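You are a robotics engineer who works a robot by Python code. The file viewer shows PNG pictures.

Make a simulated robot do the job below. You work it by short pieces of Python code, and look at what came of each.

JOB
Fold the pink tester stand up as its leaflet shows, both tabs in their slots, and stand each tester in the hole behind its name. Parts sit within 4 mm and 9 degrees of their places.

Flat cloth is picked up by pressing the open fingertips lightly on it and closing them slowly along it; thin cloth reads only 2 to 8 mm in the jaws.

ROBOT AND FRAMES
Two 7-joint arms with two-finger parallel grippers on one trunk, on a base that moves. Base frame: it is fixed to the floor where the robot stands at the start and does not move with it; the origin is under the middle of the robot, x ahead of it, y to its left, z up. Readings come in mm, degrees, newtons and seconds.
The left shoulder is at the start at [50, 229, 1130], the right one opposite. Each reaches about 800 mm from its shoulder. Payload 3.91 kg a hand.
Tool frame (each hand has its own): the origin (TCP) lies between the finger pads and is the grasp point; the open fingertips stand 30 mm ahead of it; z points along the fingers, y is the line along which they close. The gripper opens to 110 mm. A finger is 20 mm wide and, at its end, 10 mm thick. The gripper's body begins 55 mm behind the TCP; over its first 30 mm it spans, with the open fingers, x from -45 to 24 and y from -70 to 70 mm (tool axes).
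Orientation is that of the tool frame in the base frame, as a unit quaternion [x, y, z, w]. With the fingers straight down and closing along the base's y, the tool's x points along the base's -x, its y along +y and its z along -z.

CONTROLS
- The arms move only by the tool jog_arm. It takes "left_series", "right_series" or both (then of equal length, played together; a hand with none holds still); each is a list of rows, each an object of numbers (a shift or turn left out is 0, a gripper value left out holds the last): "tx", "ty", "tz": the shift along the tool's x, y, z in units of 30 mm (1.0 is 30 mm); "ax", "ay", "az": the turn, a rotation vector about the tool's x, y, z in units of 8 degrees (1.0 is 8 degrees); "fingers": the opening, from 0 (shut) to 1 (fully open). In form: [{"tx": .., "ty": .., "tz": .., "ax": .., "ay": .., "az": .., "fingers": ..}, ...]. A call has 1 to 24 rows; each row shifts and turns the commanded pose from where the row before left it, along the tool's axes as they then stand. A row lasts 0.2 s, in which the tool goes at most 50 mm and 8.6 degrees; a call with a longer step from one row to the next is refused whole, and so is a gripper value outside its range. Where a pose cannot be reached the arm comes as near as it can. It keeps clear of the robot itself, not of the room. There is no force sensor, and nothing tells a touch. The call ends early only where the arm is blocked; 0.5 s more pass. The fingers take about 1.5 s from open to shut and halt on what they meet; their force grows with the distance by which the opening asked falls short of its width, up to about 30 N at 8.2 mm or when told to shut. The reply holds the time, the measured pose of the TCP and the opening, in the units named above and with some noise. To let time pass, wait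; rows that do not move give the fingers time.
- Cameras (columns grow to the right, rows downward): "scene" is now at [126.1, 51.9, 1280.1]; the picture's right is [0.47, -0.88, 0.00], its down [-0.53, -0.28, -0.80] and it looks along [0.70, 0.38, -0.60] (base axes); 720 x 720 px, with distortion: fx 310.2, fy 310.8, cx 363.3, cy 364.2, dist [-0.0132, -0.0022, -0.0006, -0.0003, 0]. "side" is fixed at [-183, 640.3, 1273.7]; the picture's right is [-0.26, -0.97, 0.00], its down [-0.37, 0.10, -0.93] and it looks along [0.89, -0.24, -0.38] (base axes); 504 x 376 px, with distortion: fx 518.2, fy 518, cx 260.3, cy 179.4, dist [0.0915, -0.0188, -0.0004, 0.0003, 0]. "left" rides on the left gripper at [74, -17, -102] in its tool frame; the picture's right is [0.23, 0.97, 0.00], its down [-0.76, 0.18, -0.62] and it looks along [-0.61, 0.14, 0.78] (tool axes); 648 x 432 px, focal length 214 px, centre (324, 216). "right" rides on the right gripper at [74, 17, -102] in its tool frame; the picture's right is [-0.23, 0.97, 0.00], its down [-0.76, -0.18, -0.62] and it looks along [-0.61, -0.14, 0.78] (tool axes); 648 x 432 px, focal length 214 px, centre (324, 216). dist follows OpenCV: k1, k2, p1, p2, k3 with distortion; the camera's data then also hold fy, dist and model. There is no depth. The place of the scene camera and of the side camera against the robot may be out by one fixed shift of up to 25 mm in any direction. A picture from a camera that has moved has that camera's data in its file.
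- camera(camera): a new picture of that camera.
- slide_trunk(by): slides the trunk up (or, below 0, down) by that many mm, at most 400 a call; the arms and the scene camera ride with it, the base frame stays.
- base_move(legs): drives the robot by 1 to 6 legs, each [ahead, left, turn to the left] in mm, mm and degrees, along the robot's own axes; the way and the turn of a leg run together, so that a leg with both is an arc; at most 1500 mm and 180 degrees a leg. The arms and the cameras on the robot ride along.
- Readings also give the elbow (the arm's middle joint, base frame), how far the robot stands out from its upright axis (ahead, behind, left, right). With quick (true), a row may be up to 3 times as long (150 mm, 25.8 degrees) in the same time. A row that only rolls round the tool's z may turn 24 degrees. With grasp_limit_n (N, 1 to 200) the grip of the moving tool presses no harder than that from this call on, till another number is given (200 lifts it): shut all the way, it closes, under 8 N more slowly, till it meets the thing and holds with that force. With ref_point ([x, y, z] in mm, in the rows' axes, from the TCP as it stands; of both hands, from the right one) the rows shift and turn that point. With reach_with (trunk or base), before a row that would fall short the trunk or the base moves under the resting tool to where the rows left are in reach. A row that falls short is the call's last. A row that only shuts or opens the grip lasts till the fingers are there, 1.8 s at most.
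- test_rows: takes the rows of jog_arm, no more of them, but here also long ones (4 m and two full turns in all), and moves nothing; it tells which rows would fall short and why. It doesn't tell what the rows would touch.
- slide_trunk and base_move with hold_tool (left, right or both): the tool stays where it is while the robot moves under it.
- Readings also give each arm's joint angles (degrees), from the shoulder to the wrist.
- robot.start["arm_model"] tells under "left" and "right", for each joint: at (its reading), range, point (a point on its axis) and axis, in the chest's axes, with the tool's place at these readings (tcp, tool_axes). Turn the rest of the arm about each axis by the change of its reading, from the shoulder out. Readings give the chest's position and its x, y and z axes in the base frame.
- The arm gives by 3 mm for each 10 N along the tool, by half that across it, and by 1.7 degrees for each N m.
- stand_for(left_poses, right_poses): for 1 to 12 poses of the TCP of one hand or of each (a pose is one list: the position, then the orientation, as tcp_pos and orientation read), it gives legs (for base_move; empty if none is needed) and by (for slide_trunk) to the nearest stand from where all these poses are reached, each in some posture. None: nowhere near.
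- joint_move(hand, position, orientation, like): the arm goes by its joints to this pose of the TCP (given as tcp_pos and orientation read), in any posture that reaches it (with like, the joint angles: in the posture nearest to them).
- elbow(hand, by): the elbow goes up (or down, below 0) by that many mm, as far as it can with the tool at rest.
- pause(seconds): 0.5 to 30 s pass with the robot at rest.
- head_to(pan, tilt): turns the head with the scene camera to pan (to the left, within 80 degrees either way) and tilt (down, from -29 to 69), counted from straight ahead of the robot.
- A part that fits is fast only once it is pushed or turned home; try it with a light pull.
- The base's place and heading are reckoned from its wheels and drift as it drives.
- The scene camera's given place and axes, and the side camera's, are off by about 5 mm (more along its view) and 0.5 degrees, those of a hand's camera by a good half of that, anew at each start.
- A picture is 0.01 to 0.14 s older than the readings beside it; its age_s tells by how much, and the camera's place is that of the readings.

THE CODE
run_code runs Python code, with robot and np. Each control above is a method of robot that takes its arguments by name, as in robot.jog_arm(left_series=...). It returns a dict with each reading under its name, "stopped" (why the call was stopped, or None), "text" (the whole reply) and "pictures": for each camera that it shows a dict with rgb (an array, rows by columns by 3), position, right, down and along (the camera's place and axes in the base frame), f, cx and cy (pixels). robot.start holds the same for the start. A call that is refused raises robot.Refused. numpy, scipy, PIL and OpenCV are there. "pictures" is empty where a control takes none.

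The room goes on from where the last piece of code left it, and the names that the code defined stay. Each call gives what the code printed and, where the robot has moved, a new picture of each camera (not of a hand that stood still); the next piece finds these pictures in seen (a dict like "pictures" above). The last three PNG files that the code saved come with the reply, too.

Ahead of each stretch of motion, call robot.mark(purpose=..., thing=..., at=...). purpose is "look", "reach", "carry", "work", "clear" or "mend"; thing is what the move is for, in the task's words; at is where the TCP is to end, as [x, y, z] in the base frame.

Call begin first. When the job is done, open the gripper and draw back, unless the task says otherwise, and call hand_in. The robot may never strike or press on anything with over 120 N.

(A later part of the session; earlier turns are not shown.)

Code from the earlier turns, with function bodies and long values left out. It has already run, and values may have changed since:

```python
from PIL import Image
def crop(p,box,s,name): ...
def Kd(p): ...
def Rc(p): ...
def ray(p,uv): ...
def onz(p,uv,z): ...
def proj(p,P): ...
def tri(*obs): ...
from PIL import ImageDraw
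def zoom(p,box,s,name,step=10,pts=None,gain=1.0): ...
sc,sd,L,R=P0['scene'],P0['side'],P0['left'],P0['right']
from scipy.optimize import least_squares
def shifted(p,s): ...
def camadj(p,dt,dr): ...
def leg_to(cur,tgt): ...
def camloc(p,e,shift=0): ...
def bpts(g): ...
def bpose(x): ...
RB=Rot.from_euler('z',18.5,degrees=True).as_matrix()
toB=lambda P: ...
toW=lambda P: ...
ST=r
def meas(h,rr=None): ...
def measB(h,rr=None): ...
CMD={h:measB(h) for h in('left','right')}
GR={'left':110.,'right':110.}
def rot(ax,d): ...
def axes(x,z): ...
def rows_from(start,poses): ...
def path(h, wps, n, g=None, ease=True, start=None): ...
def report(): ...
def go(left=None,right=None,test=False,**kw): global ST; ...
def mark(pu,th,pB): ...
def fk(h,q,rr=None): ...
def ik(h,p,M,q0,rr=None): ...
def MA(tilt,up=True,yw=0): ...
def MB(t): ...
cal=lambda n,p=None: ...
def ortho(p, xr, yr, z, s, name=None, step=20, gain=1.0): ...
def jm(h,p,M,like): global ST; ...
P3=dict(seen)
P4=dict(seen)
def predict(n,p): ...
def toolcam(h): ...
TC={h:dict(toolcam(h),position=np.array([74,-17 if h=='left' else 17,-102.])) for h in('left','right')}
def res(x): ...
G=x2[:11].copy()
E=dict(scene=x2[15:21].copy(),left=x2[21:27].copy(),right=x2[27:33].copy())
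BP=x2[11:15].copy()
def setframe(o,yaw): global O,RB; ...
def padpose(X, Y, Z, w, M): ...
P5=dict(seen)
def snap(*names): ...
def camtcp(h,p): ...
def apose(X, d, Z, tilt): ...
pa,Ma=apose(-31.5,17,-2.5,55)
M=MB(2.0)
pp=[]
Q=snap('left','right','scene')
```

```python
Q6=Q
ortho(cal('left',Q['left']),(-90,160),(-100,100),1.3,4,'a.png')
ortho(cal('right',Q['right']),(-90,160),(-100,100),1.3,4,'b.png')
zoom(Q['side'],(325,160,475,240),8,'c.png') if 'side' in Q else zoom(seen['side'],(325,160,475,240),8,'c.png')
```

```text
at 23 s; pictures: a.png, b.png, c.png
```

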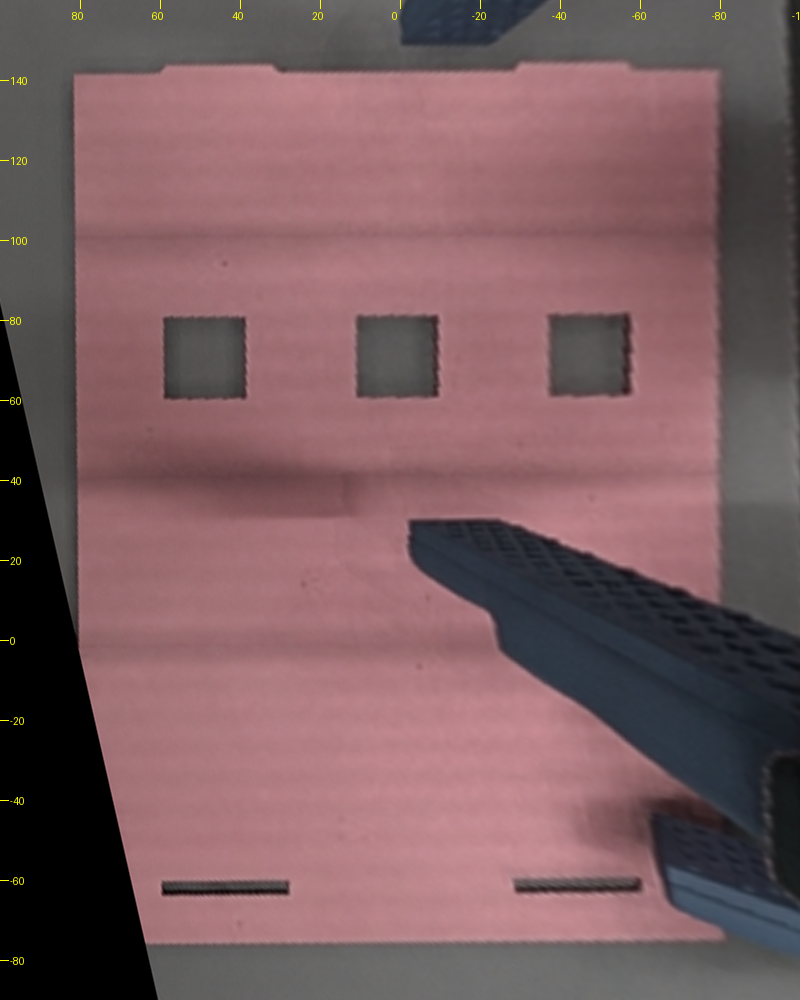

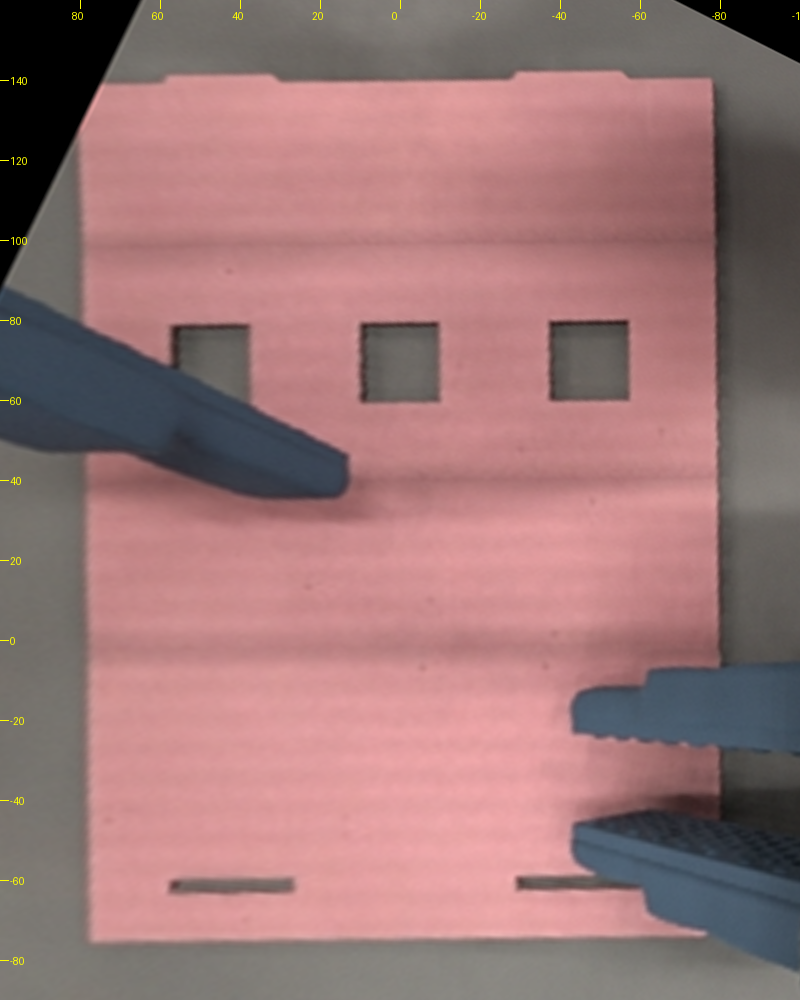

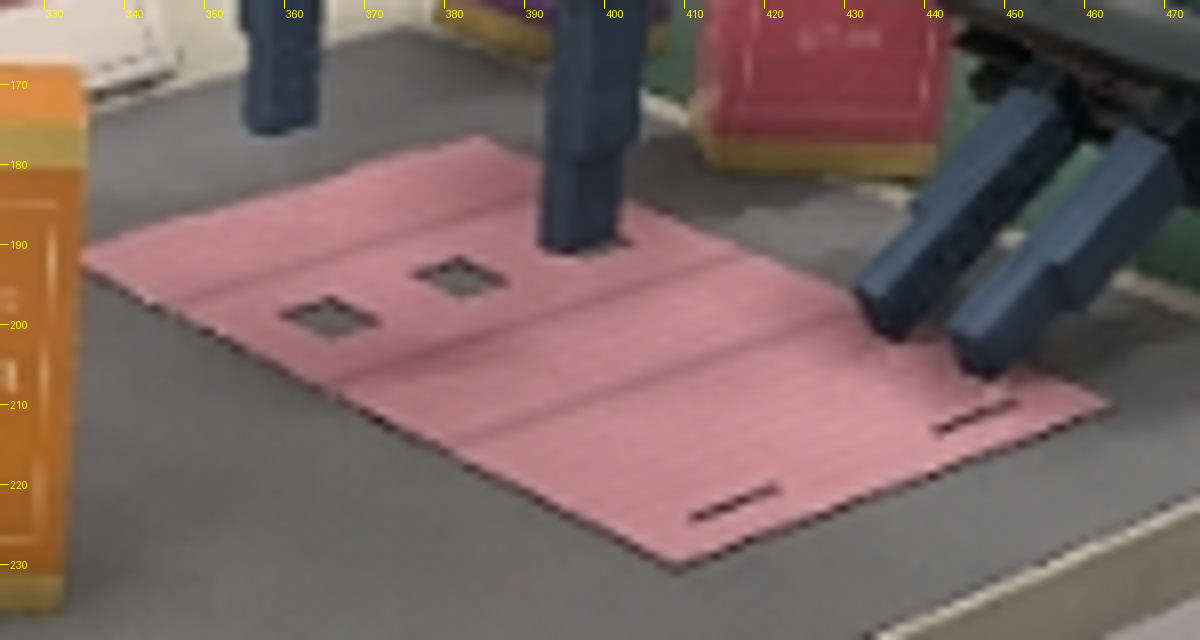

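```python
M=MB(2.0);Y=-17
pp=[(padpose(142,-9,13,100,M),M,None),(padpose(144,Y,4,100,M),M,None),(padpose(143.5,Y,-0.3,100,M),M,None),(padpose(141,Y,-0.5,100,M),M,None),(padpose(139.3,Y,-0.3,100,M),M,None)]
for Z,Rr,t in ((4,138.0,2.5),(16,136.7,5),(33,135.5,9),(50,134.5,13),(60,134,15)):
    N=MB(t);pp.append((padpose(np.sqrt(Rr**2-Z**2),Y,Z,100,N),N,None))
mark('mend','pink tester stand: lift the flap and fold the back panel up',pp[-1][0])
t=go(left=pp,test=True)
if 'every row' in t['text']:
    go(left=pp,grasp_limit_n=6)
    Q=snap('left','right','scene')
    Image.fromarray(Q['right']['rgb']).resize((1296,864),Image.BICUBIC).save('a.png')
```

```text
every row is in reach
left tcp [ 80.9 -16.1 103.4] tip [ 73.4 -16.   74.4] err [1.6 0.9 1.5] [ 0.3 -0.4  0.3] w 100.5 q [79.5, 2.1, -80.2, 59.5, 88.5, -100.9, -32.8] elb [-54. 219. 278.]
right tcp [-32.  -81.8  26.7] tip [-31.9 -57.    9.8] err [-0.5  0.1  3.8] [ 0.7 -0.3 -0.1] w 18.5 q [53.9, 55.5, -84.0, 111.0, -69.0, 34.1, -62.6] elb [-198. -476.  219.]
at 25 s; pictures: scene, left, side, a.png
```

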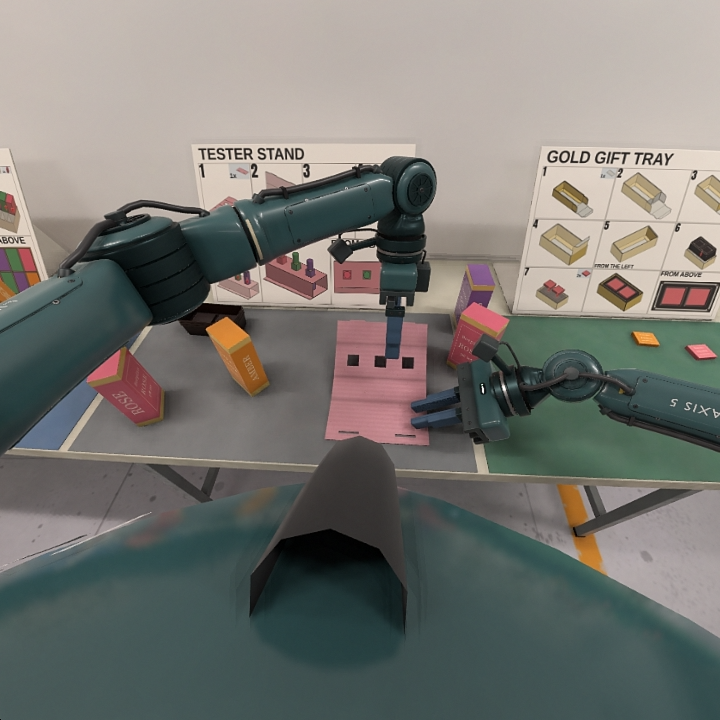

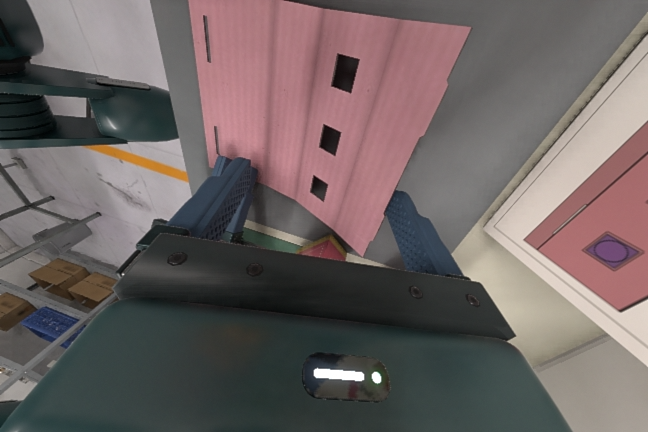

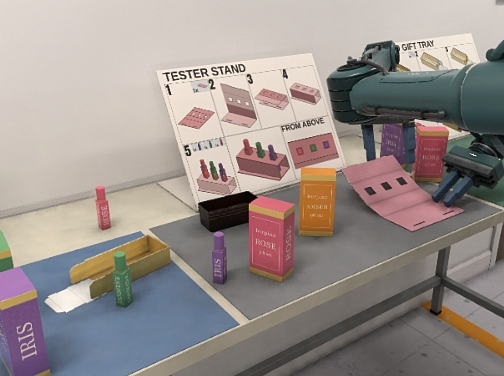

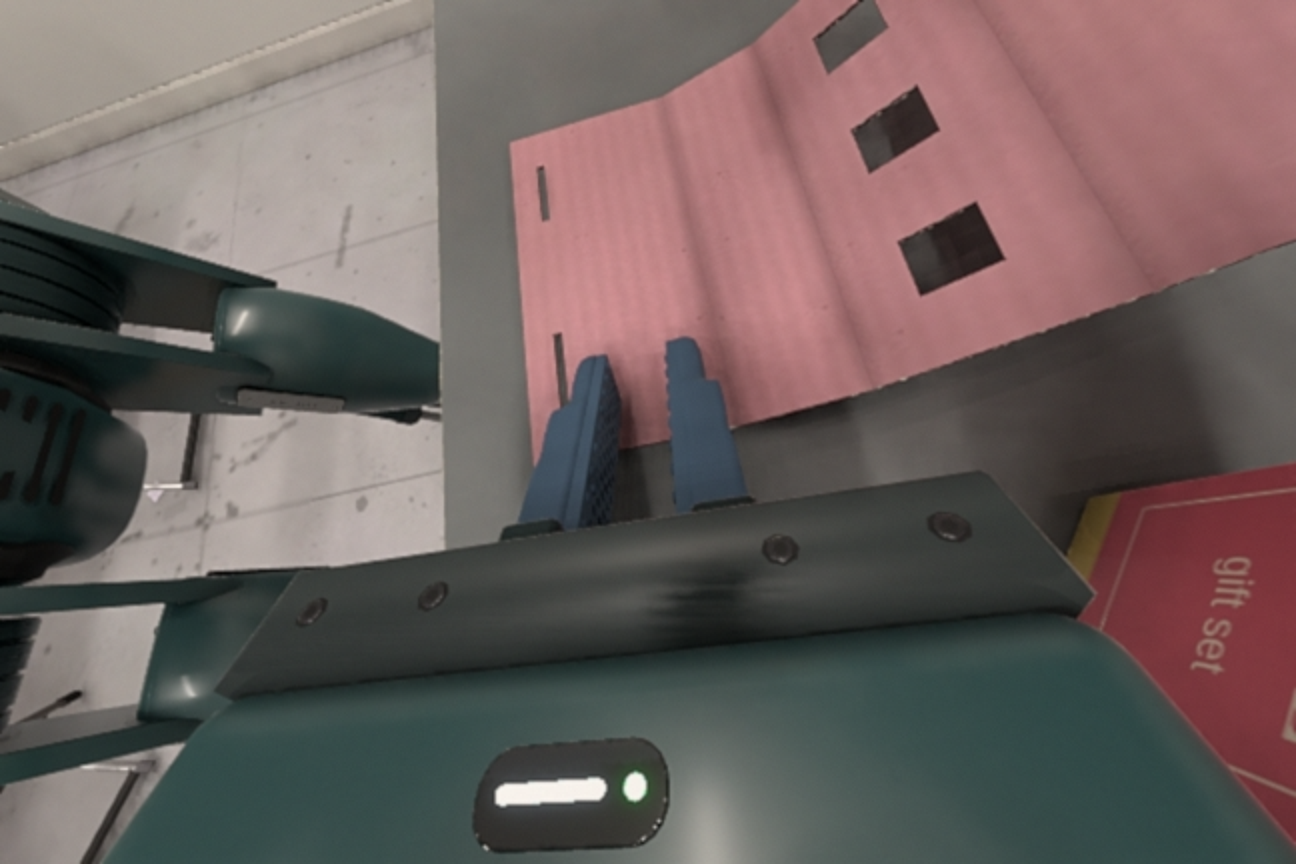

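```python
LEN=dict(base=73.8,back=41.8,top=60.2,front=40.3)
def frames(s):  # s: X,Y,yaw,t1,t2,t3,(roll,pitch,z)
    s=np.r_[s,np.zeros(9-len(s))]
    M0=rot('z',s[2])@rot('x',s[6])@rot('y',s[7]);o=np.array([s[0],s[1],1.3+s[8]]);F={'base':(o,M0)}
    a=0
    for n,t in zip(('back','top','front'),s[3:6]):
        a+=t;M=M0@rot('y',-a);F[n]=(o,M);o=o+M[:,0]*LEN[n]
    return F
PT={'NL':('base',-73.8,79.8),'NR':('base',-73.8,-79.8),'c1L':('base',0,79.8),'c1R':('base',0,-79.8),'c2L':('top',0,79.8),'c2R':('top',0,-79.8),'c3L':('front',0,79.8),'c3R':('front',0,-79.8),'FL':('front',40.3,79.8),'FR':('front',40.3,-79.8),
 'slotL_l':('base',-59.9,59.8),'slotL_r':('base',-59.9,28),'slotR_l':('base',-59.9,-28),'slotR_r':('base',-59.9,-59.8),
 'tabL_l':('front',42.2,57.5),'tabL_r':('front',42.2,31),'tabR_l':('front',42.2,-31),'tabR_r':('front',42.2,-57.5)}
for i,y in enumerate((47.8,0,-47.8)):
    for n,(u,v) in dict(nl=(-1,1),nr=(-1,-1),fl=(1,1),fr=(1,-1)).items(): PT[f'h{i+1}{n}']=('top',30.15+u*10.14,y+v*10.14)
def mp(s,k,F=None,off=0):
    F=F or frames(s);n,u,v=PT[k];o,M=F[n];return o+M@np.array([u,v,off])
LINES=[('NL','NR'),('NL','c1L'),('NR','c1R'),('c1L','c1R'),('c1L','c2L'),('c1R','c2R'),('c2L','c2R'),('c2L','c3L'),('c2R','c3R'),('c3L','c3R'),('c3L','FL'),('c3R','FR'),('FL','FR'),('slotL_l','slotL_r'),('slotR_l','slotR_r'),('tabL_l','tabL_r'),('tabR_l','tabR_r')]+[(f'h{i}{a}',f'h{i}{b}') for i in(1,2,3) for a,b in(('nl','nr'),('nr','fr'),('fr','fl'),('fl','nl'))]
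def overlay(n,p,s,box,sc_,name=None,gain=1.0,step=20):
    im=zoom(p,box,sc_,None,step,gain=gain);d=ImageDraw.Draw(im);q=cal(n,p);F=frames(s)
    for a,b in LINES:
        uv=(proj(q,[toW(mp(s,a,F)),toW(mp(s,b,F))])-box[:2]+.5)*sc_;d.line(list(uv.ravel()),fill=(0,255,255))
    if name:im.save(name)
    return im
def fit(obs_,s0,free=(0,1,2,3,4,5),prior=None):
    s0=np.r_[s0,np.zeros(9-len(s0))].astype(float);free=list(free)
    def f(x):
        s=s0.copy();s[free]=x[:len(free)];F=frames(s);r=[];pe=x[len(free):].reshape(-1,6)
        for (n,p,d),e in zip(obs_,pe):
            q=camloc(p,E[n]+e);r+=list(((proj(q,[toW(mp(s,k,F)) for k in d])-np.array(list(d.values())))/0.7).ravel())
            r+=list(e[:3]/0.9)+list(e[3:]/0.15)
        pr=np.array(prior if prior is not None else [10,10,5,60,60,60,3,3,2])
        return np.r_[r,(s-s0)/pr]
    so=least_squares(f,np.r_[s0[free],np.zeros(6*len(obs_))],loss='soft_l1');s=s0.copy();s[free]=so.x[:len(free)]
    print('fit',s.round(1),'cost',round(so.cost,1),'n',sum(len(o[2]) for o in obs_));return s
h2=lambda u,v:(u/2-.25,v/2-.25)
s=fit([('right',Q['right'],dict(NL=h2(510,143),c1L=h2(663,97),c2L=h2(750,46),c2R=h2(876,389),c3R=h2(1155,291),h3nl=h2(898,242),h3fl=h2(977,202),h3nr=h2(921,296),h3fr=h2(1005,259),h2nl=h2(851,129),h2fl=h2(918,85),h2nr=h2(869,173),h2fr=h2(940,128),slotL_l=h2(541,166),slotL_r=h2(546,220))),
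       ('left',Q['left'],dict(FL=(470.5,27),FR=(363.5,255),c2R=(297,200),c3R=(330,226),c2L=(322,8),c3L=(392,17)))],[-4,0,0,15,20,10],free=range(7))
overlay('left',Q['left'],s,(170,0,490,270),3.5,'a.png')
overlay('scene',Q['scene'],s,(310,300,470,455),6,'b.png')
```

```text
fit [-5.2 -0.1  1.8 12.4 19.3 -2.7  0.5  0.   0. ] cost 25.9 n 21
at 25 s; pictures: a.png, b.png
```

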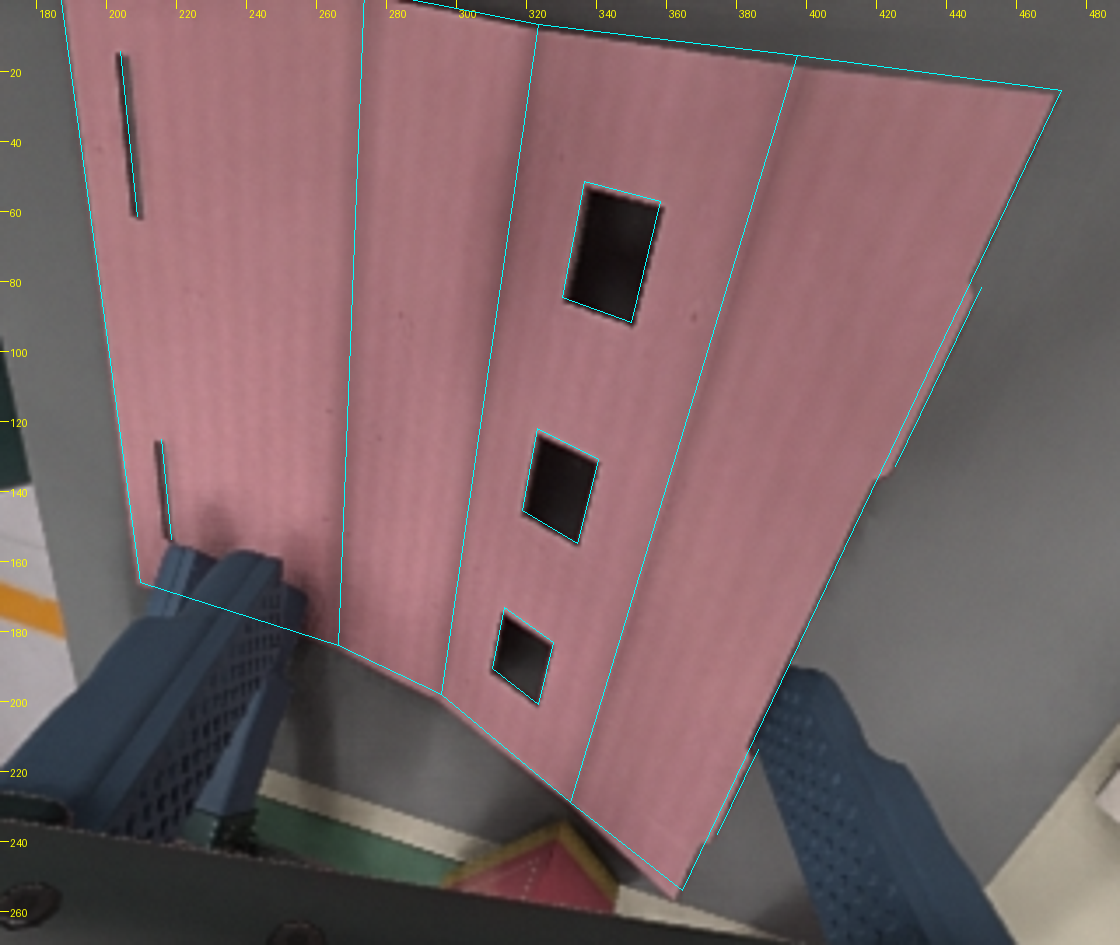

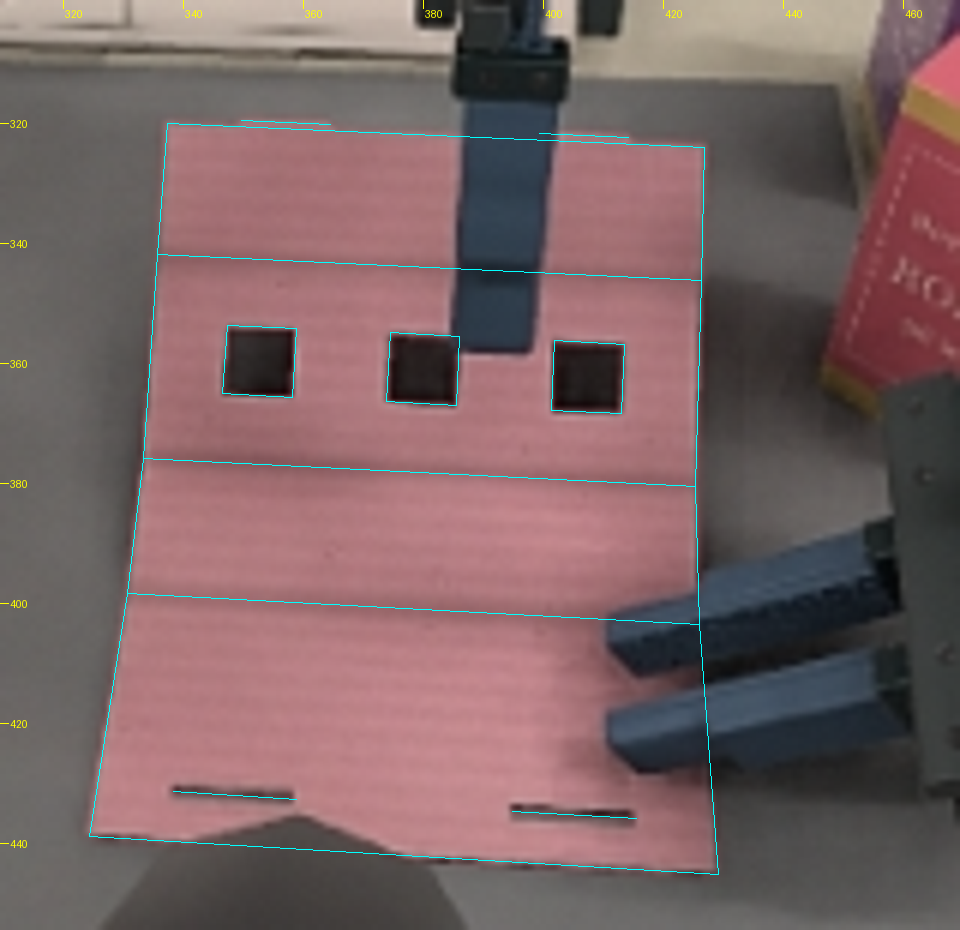

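```python
yawW=lambda:np.degrees(np.arctan2(RB[1,0],RB[0,0]))
setframe(toW([s[0],s[1],0]),yawW()+s[2]);s[:3]=0
def padnow(h='left',w=None,sg=1):
    p,M=CMD[h];return p+M@np.array([0,sg*(w or GR[h])/2,30.])
print(padnow(),CMD['right'][0])
pp=[];Y0=padnow()[1]
tab=[(28,139.6,16.5),(34,139.1,18),(42,138.3,20),(51,136,20),(60,132,18),(70,127,15),(80,123,12),(90,121,10),(98,120,9),(104,120,8),(107,120,8)]
for i,(ps,Rr,t) in enumerate(tab):
    N=rot('z',-1.8*max(0,1-i/6))@MB(t);a=np.radians(ps)
    pp.append((padpose(Rr*np.cos(a),Y0,1.3+Rr*np.sin(a),100,N),N,None))
mark('work','pink tester stand: fold the back panel up',pp[-1][0])
t=go(left=pp,test=True)
if 'every row' in t['text']:
    go(left=pp)
    Q=snap('left','right','scene','side')
    zoom(Q['side'],(325,110,485,240),7,'a.png')
```

```text
[124.42 -20.73  60.  ] [-28.83 -80.87  22.9 ]
every row is in reach
left tcp [-80.5 -20.8 153.7] tip [-84.7 -20.6 124. ] err [-0.1 -0.   1. ] [ 0.2 -0.1  0.1] w 100.2 q [87.7, 12.7, -85.0, 107.6, 97.1, -94.3, 6.5] elb [-45. 276. 314.]
right tcp [-29.6 -81.1  26.7] tip [-28.8 -56.3   9.8] err [-0.8 -0.2  3.8] [ 0.7 -0.4 -0.1] w 18.5 q [54.4, 55.8, -84.0, 111.5, -69.1, 34.3, -62.0] elb [-207. -470.  214.]
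at 28 s; pictures: scene, left, side, a.png
```

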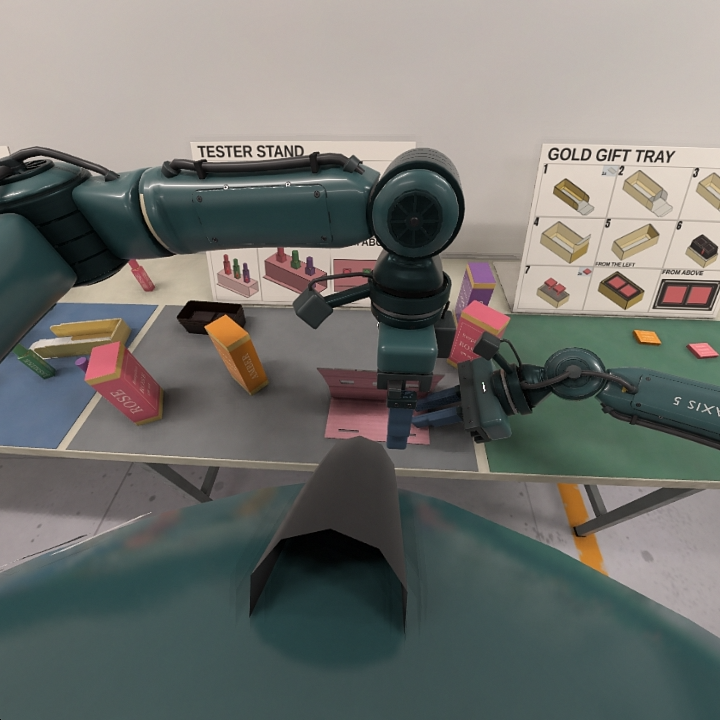

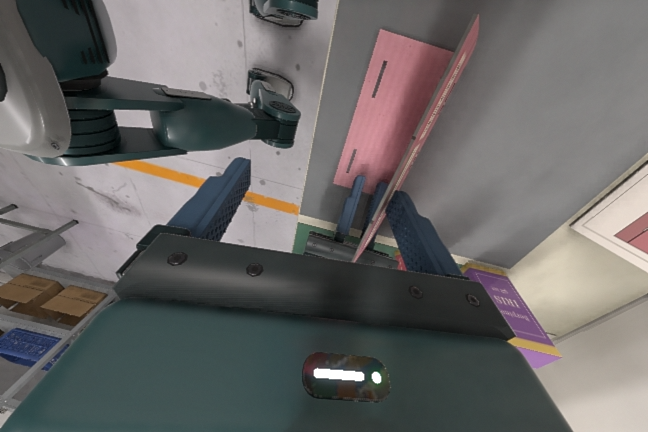

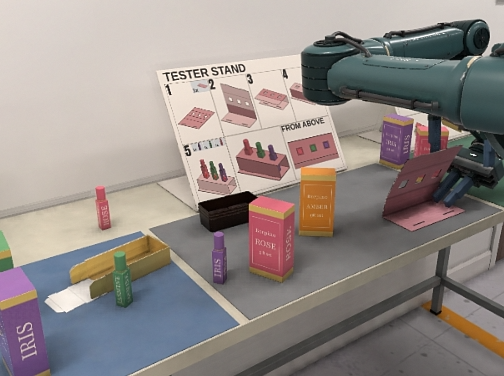

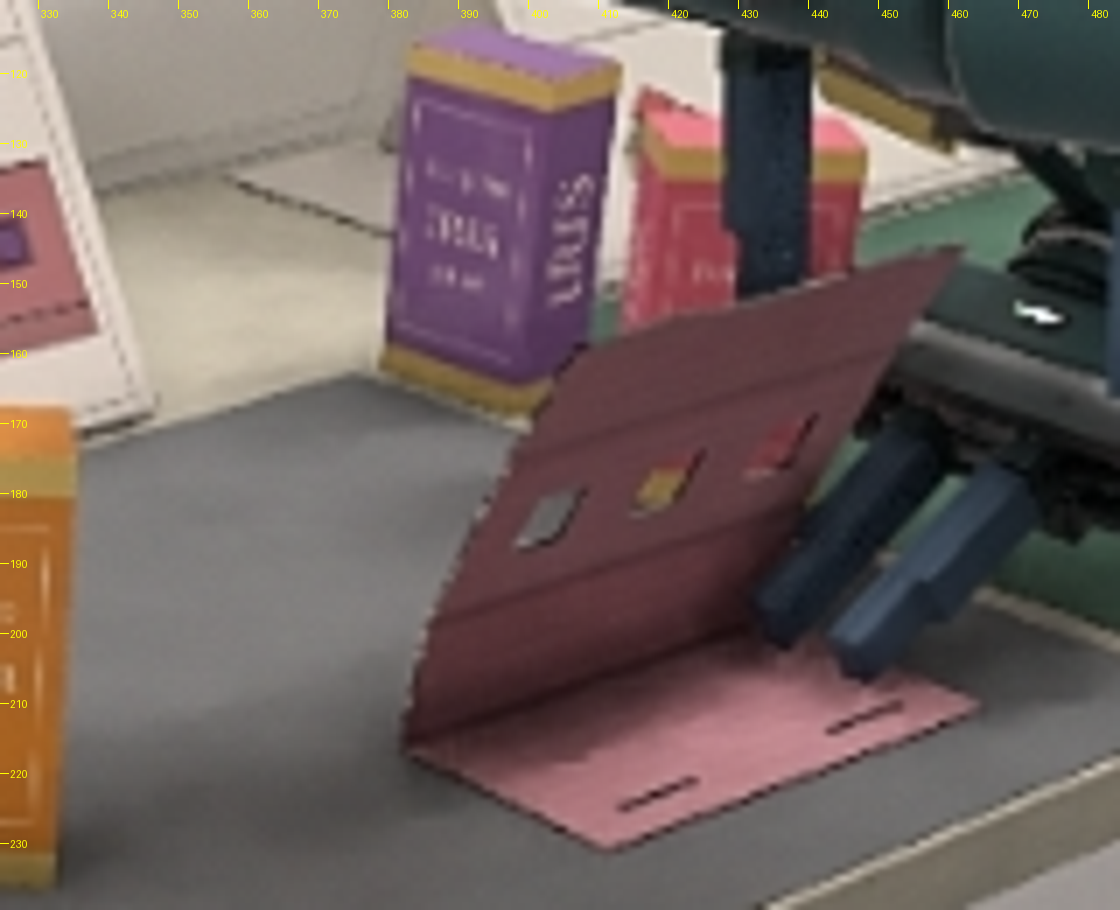

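```python
Q8=Q
o_,M_=bpose(BP);bp_=bpts(G)
sdo=dict(NR=(445,202.2),NL=(390.5,220.5),c1R=(416.5,190.2),c1L=(364,206.7),c2R=(402,184),c2L=(350,199.6),FR=(370.5,170.5),slotR_r=(433.7,201.8),slotR_l=(422.5,205.3),slotL_r=(404.3,211.7),slotL_l=(392,215.4))
Mw=lambda p:p
ftip=[]
def f(e):
    r=list(((proj(camloc(sd,e),[o_+M_@bp_[k] for k in sdo])-np.array(list(sdo.values())))/0.4).ravel())
    return np.r_[r,(e[:3]-Rc(sd).T@np.array([-3,-10.5,-14]))/5,e[3:]/0.4]
so=least_squares(f,np.zeros(6));E['side']=so.x;print(so.cost,so.x)
s=fit([('side',Q['side'],dict(NR=(464.6,210.2),NL=(411.5,231),c1L=(382,216.5),c2L=(385.3,200),c3L=(397,175.5),FR=(462.3,144.5),FL=(406,159.5),c3R=(452.5,159))),
       ('left',Q['left'],dict(NL=(380,29),NR=(333.5,183),FL=(478.5,14.5),slotL_l=(386,61),slotL_r=(374,97.5),slotR_l=(354.5,150),slotR_r=(347.5,173.5)))],[0,0,0,95,20,0],free=range(7))
overlay('left',Q['left'],s,(300,0,520,270),4,'a.png')
Image.fromarray(Q['right']['rgb']).resize((1296,864),Image.BICUBIC).save('b.png')
zoom(Q['left'],(360,10,500,220),6,None,gain=1.4).rotate(-118,expand=True,resample=Image.BICUBIC).save('c.png')
```

```text
5.466835653553875 [11.6  12.81  4.85 -0.07  0.05 -0.38]
fit [ 1.4 -0.8 -0.7 97.5 13.9  2.9 -0.1  0.   0. ] cost 6.2 n 15
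at 28 s; pictures: a.png, b.png, c.png
```

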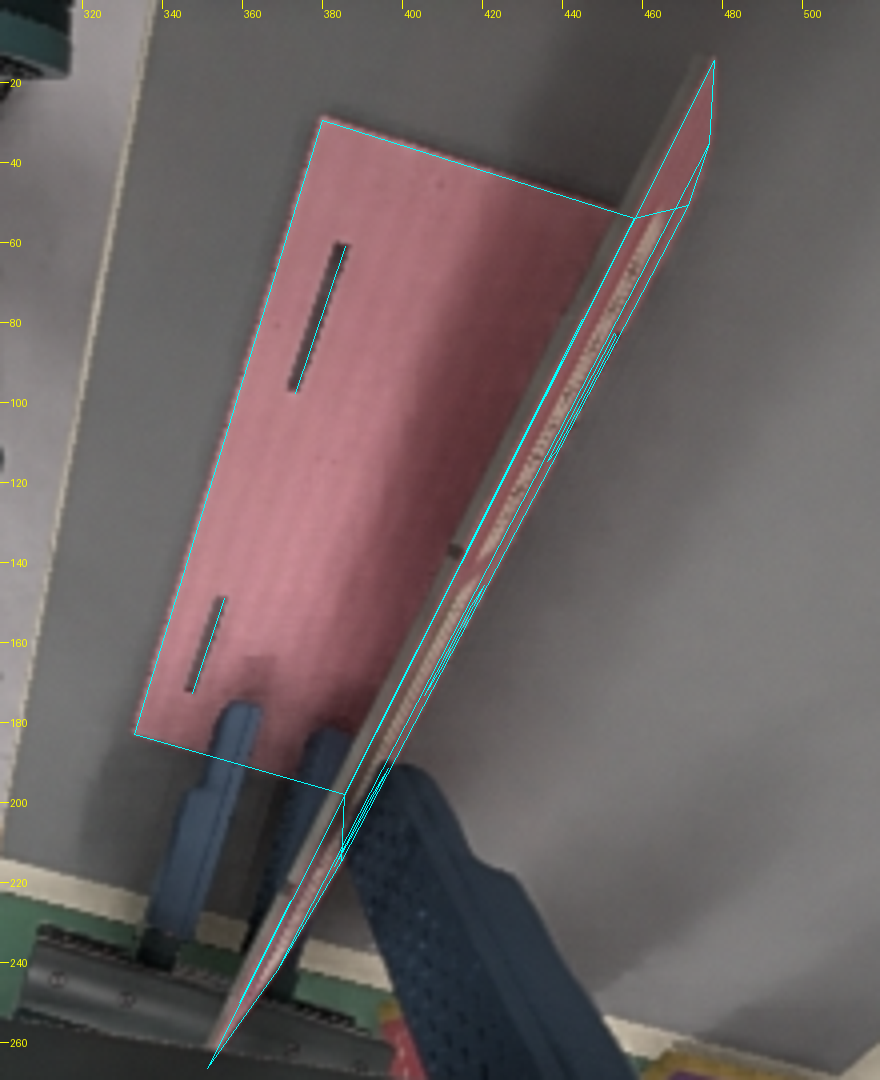

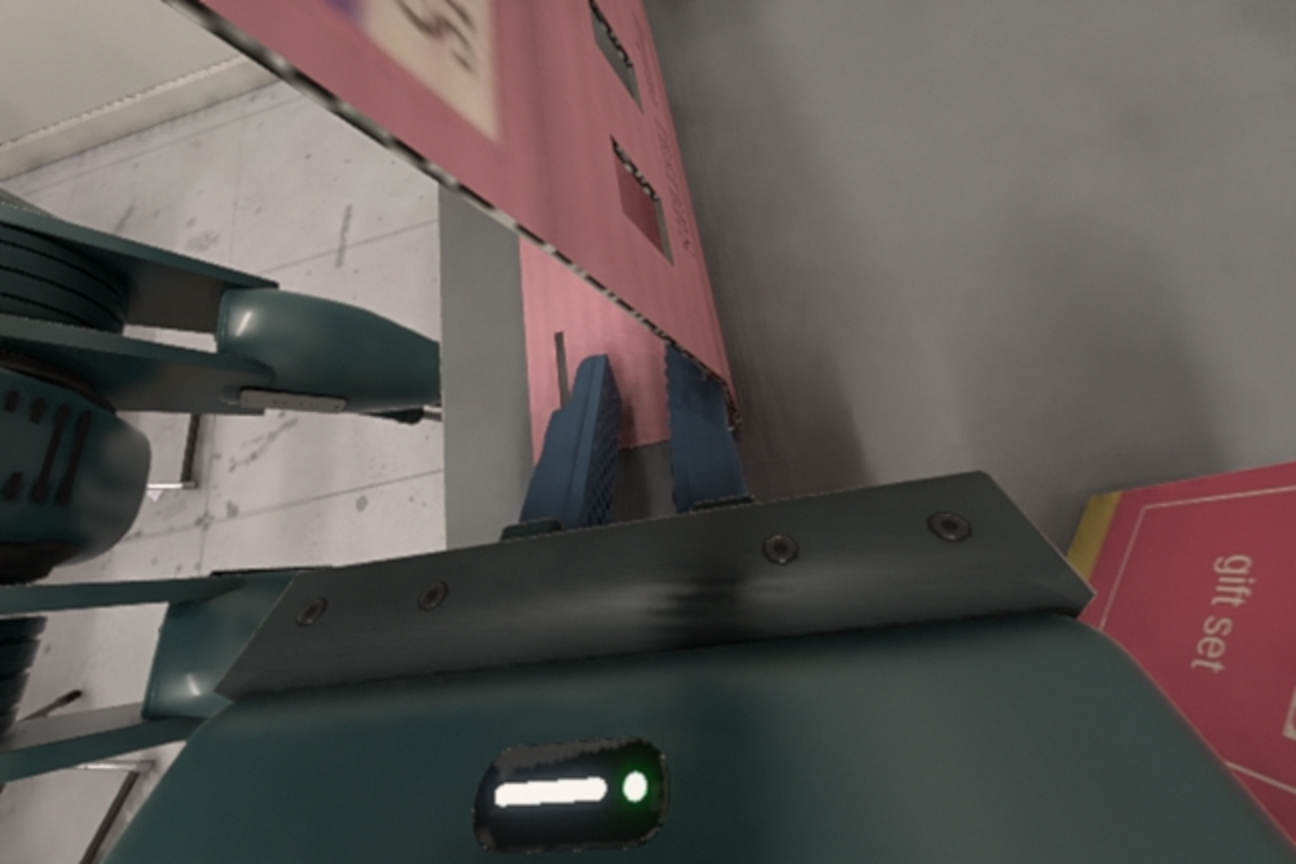

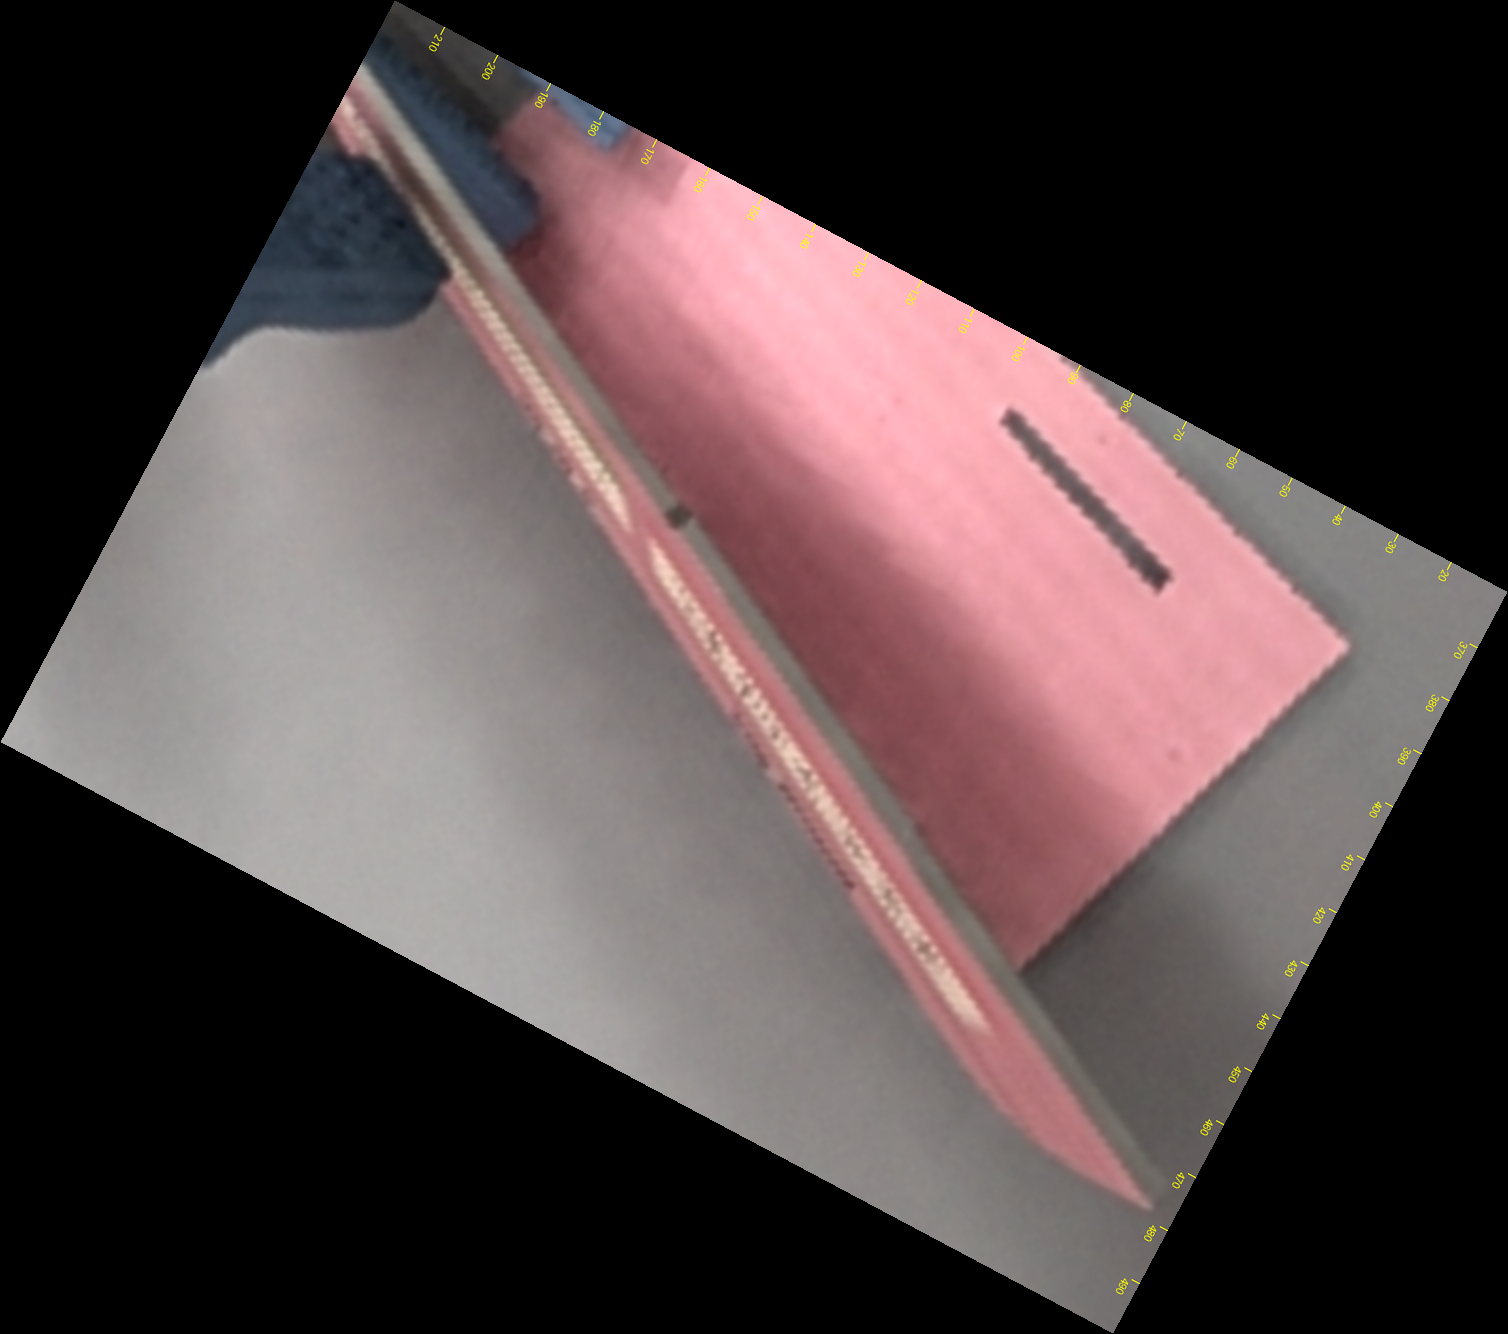

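```python
setframe(toW([1.0,-0.5,0]),yawW()-0.5)
c2=np.array([-5.0,42.5]);p0=padnow();print(p0,np.hypot(p0[0]-c2[0],p0[2]-c2[1]))
pp=[];a0=np.degrees(np.arctan2(p0[2]-c2[1],p0[0]-c2[0]));n=11
for i in range(1,n+1):
    u=i/n;u=0.55*u+0.45*(3*u*u-2*u**3);a=np.radians(a0+(183.5-a0)*u);N=MB(8-6*u)
    pp.append((padpose(c2[0]+80*np.cos(a),p0[1],c2[1]+80*np.sin(a),100,N),N,None))
print(pp[-1][0])
mark('work','pink tester stand: fold the top panel over',pp[-1][0])
t=go(left=pp,test=True)
if 'every row' in t['text']:
    go(left=pp)
    Q=snap('left','right','scene','side')
    zoom(Q['side'],(360,130,504,250),8,'a.png')
    Image.fromarray(Q['right']['rgb']).resize((1296,864),Image.BICUBIC).save('b.png')
```

```text
[-35.91 -20.54 116.06] 79.7859327312868
[-133.77  -20.54   69.34]
every row is in reach
left tcp [-134.1  -20.2   70.3] tip [-135.1  -20.1   40.3] err [-0.4  0.4  1. ] [ 0.1 -0.2  0.2] w 100.2 q [80.8, 11.1, -95.6, 118.6, 80.4, -87.5, 18.7] elb [-51. 269. 272.]
right tcp [-30.  -80.8  26.7] tip [-29.3 -56.    9.8] err [-0.9 -0.2  3.8] [ 0.7 -0.5 -0.1] w 18.5 q [54.4, 55.8, -84.0, 111.5, -69.1, 34.2, -62.1] elb [-204. -471.  214.]
at 30 s; pictures: scene, left, side, a.png, b.png
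```

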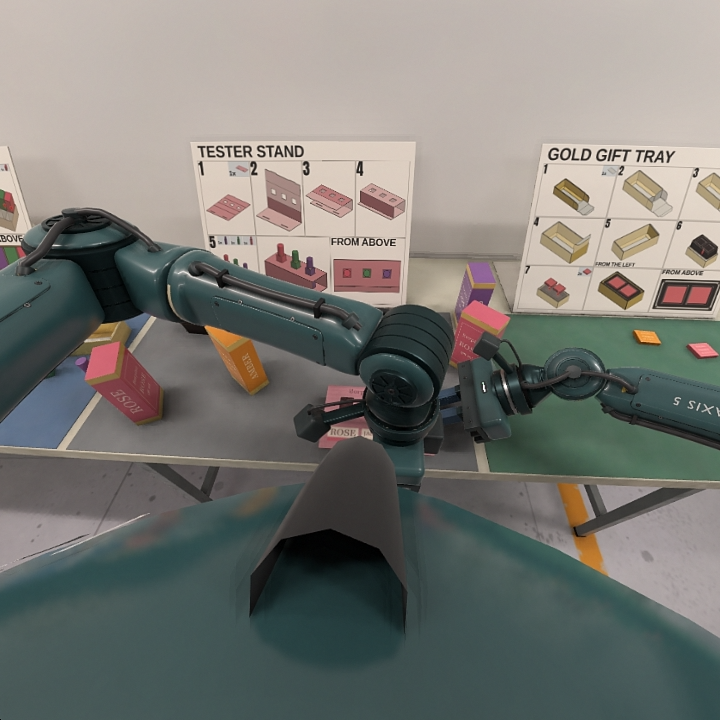

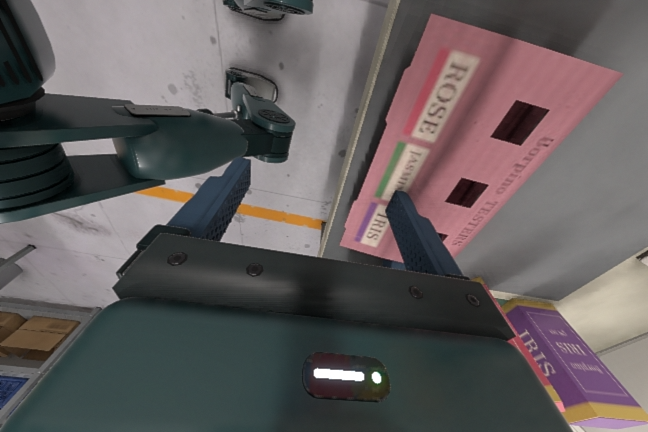

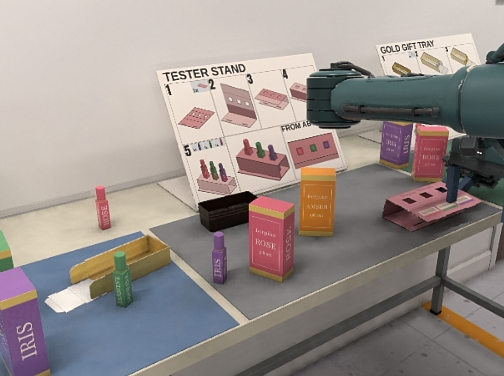

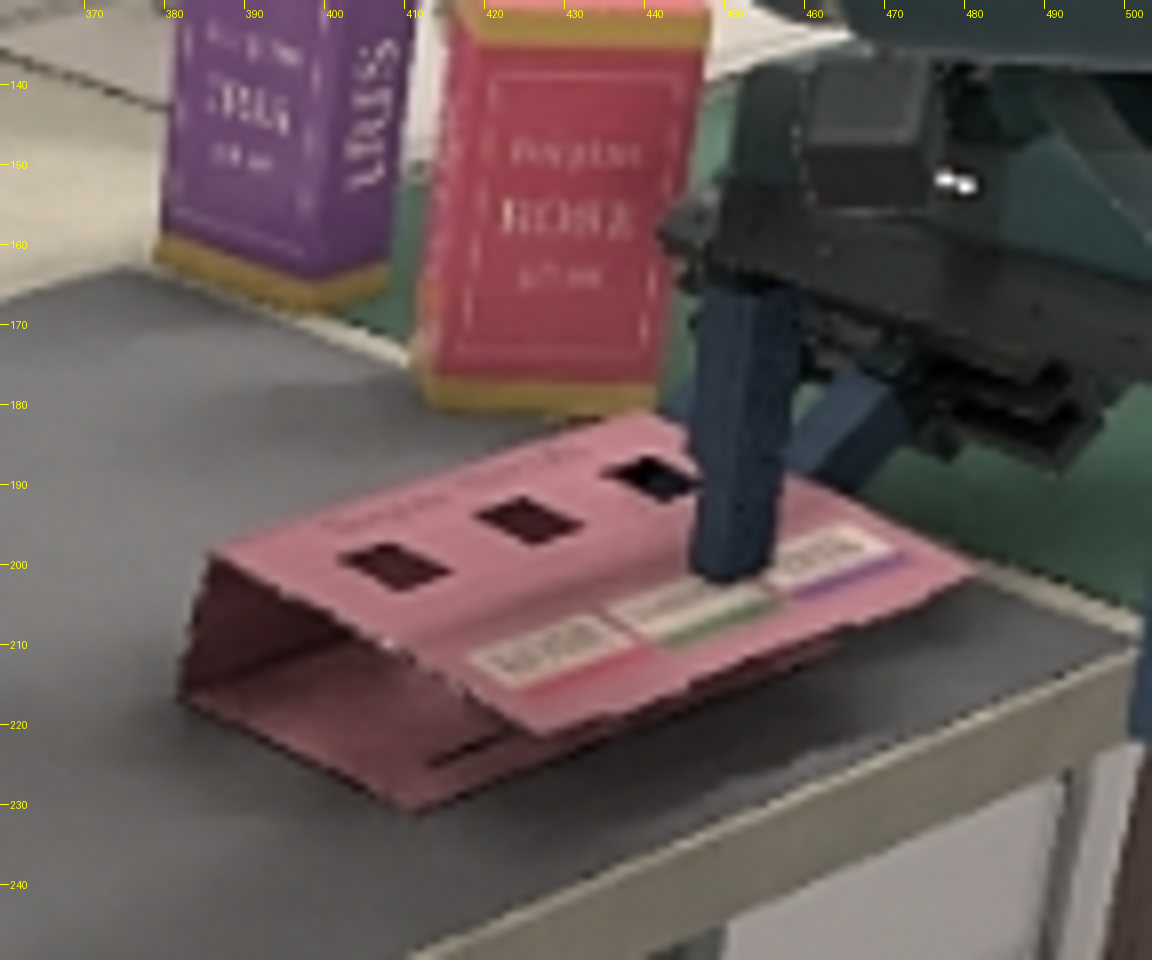

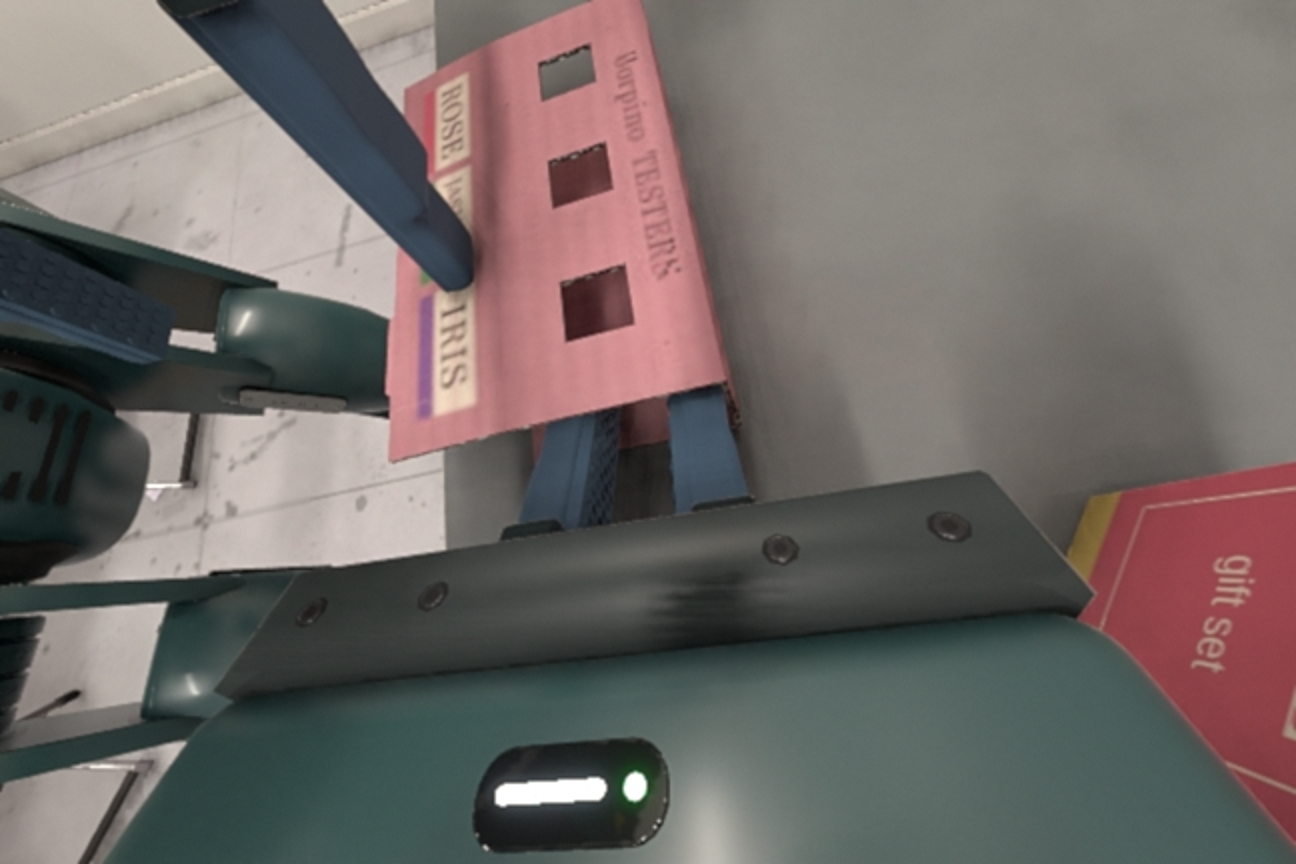

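```python
Q9=Q
OFF={'base':0.9,'back':-0.9,'top':-0.9,'front':-0.9}
def frames(s):
    s=np.r_[s,np.zeros(9-len(s))]
    M0=rot('z',s[2])@rot('x',s[6])@rot('y',s[7]);o=np.array([s[0],s[1],0.4+s[8]]);F={'base':(o,M0)}
    a=0
    for n,t in zip(('back','top','front'),s[3:6]):
        a+=t;M=M0@rot('y',-a);F[n]=(o,M);o=o+M[:,0]*LEN[n]
    return F
def mp(s,k,F=None,off=None):
    F=F or frames(s);n,u,v=PT[k];o,M=F[n];return o+M@np.array([u,v,OFF[n] if off is None else off])
s=fit([('side',Q['side'],dict(NL=(411.5,230.8),c1L=(381.7,216.3),c2L=(385.6,198.8),c2R=(439.5,180.4),FL=(427.3,221.2),FR=(481.5,200.7))),
       ('right',Q['right'],dict(FR=h2(391,462),FL=h2(405,89),c2R=h2(724,382),h3nr=h2(635,324),h3nl=h2(625,264),h3fl=h2(560,279),h3fr=h2(566,342),h2nr=h2(613,189),h2nl=h2(606,141),h2fl=h2(548,159),h2fr=h2(552,208),h1nl=h2(590,43),h1fl=h2(538,63),h1fr=h2(541,102),h1nr=h2(596,82))),
       ('left',Q['left'],dict(FL=(432,14.5),c2L=(620,72),FR=(340,245),h1nl=(549.5,109.5),h1fl=(516.5,100),h1fr=(490.5,137),h1nr=(521,145.5),h2nl=(488.5,184),h2fl=(461,177.5),h2fr=(445,201.5),h2nr=(470.5,208)))],[0,0,0,97,86,4],free=range(7))
overlay('left',Q['left'],s,(320,0,640,270),3.5,'a.png')
overlay('right',Q['right'],s,(180,0,400,250),4,'b.png')
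print({k:mp(s,k).round(1) for k in('c2R','c3R','FR')})
```

```text
fit [-0.9  0.7 -0.1 96.9 84.4  8.7 -0.   0.   0. ] cost 12.7 n 32
{'c2R': array([ -6.1, -79. ,  42.8]), 'c3R': array([-66.4, -78.9,  41.5]), 'FR': array([-106.1,  -78.8,   34.5])}
at 30 s; pictures: a.png, b.png
```

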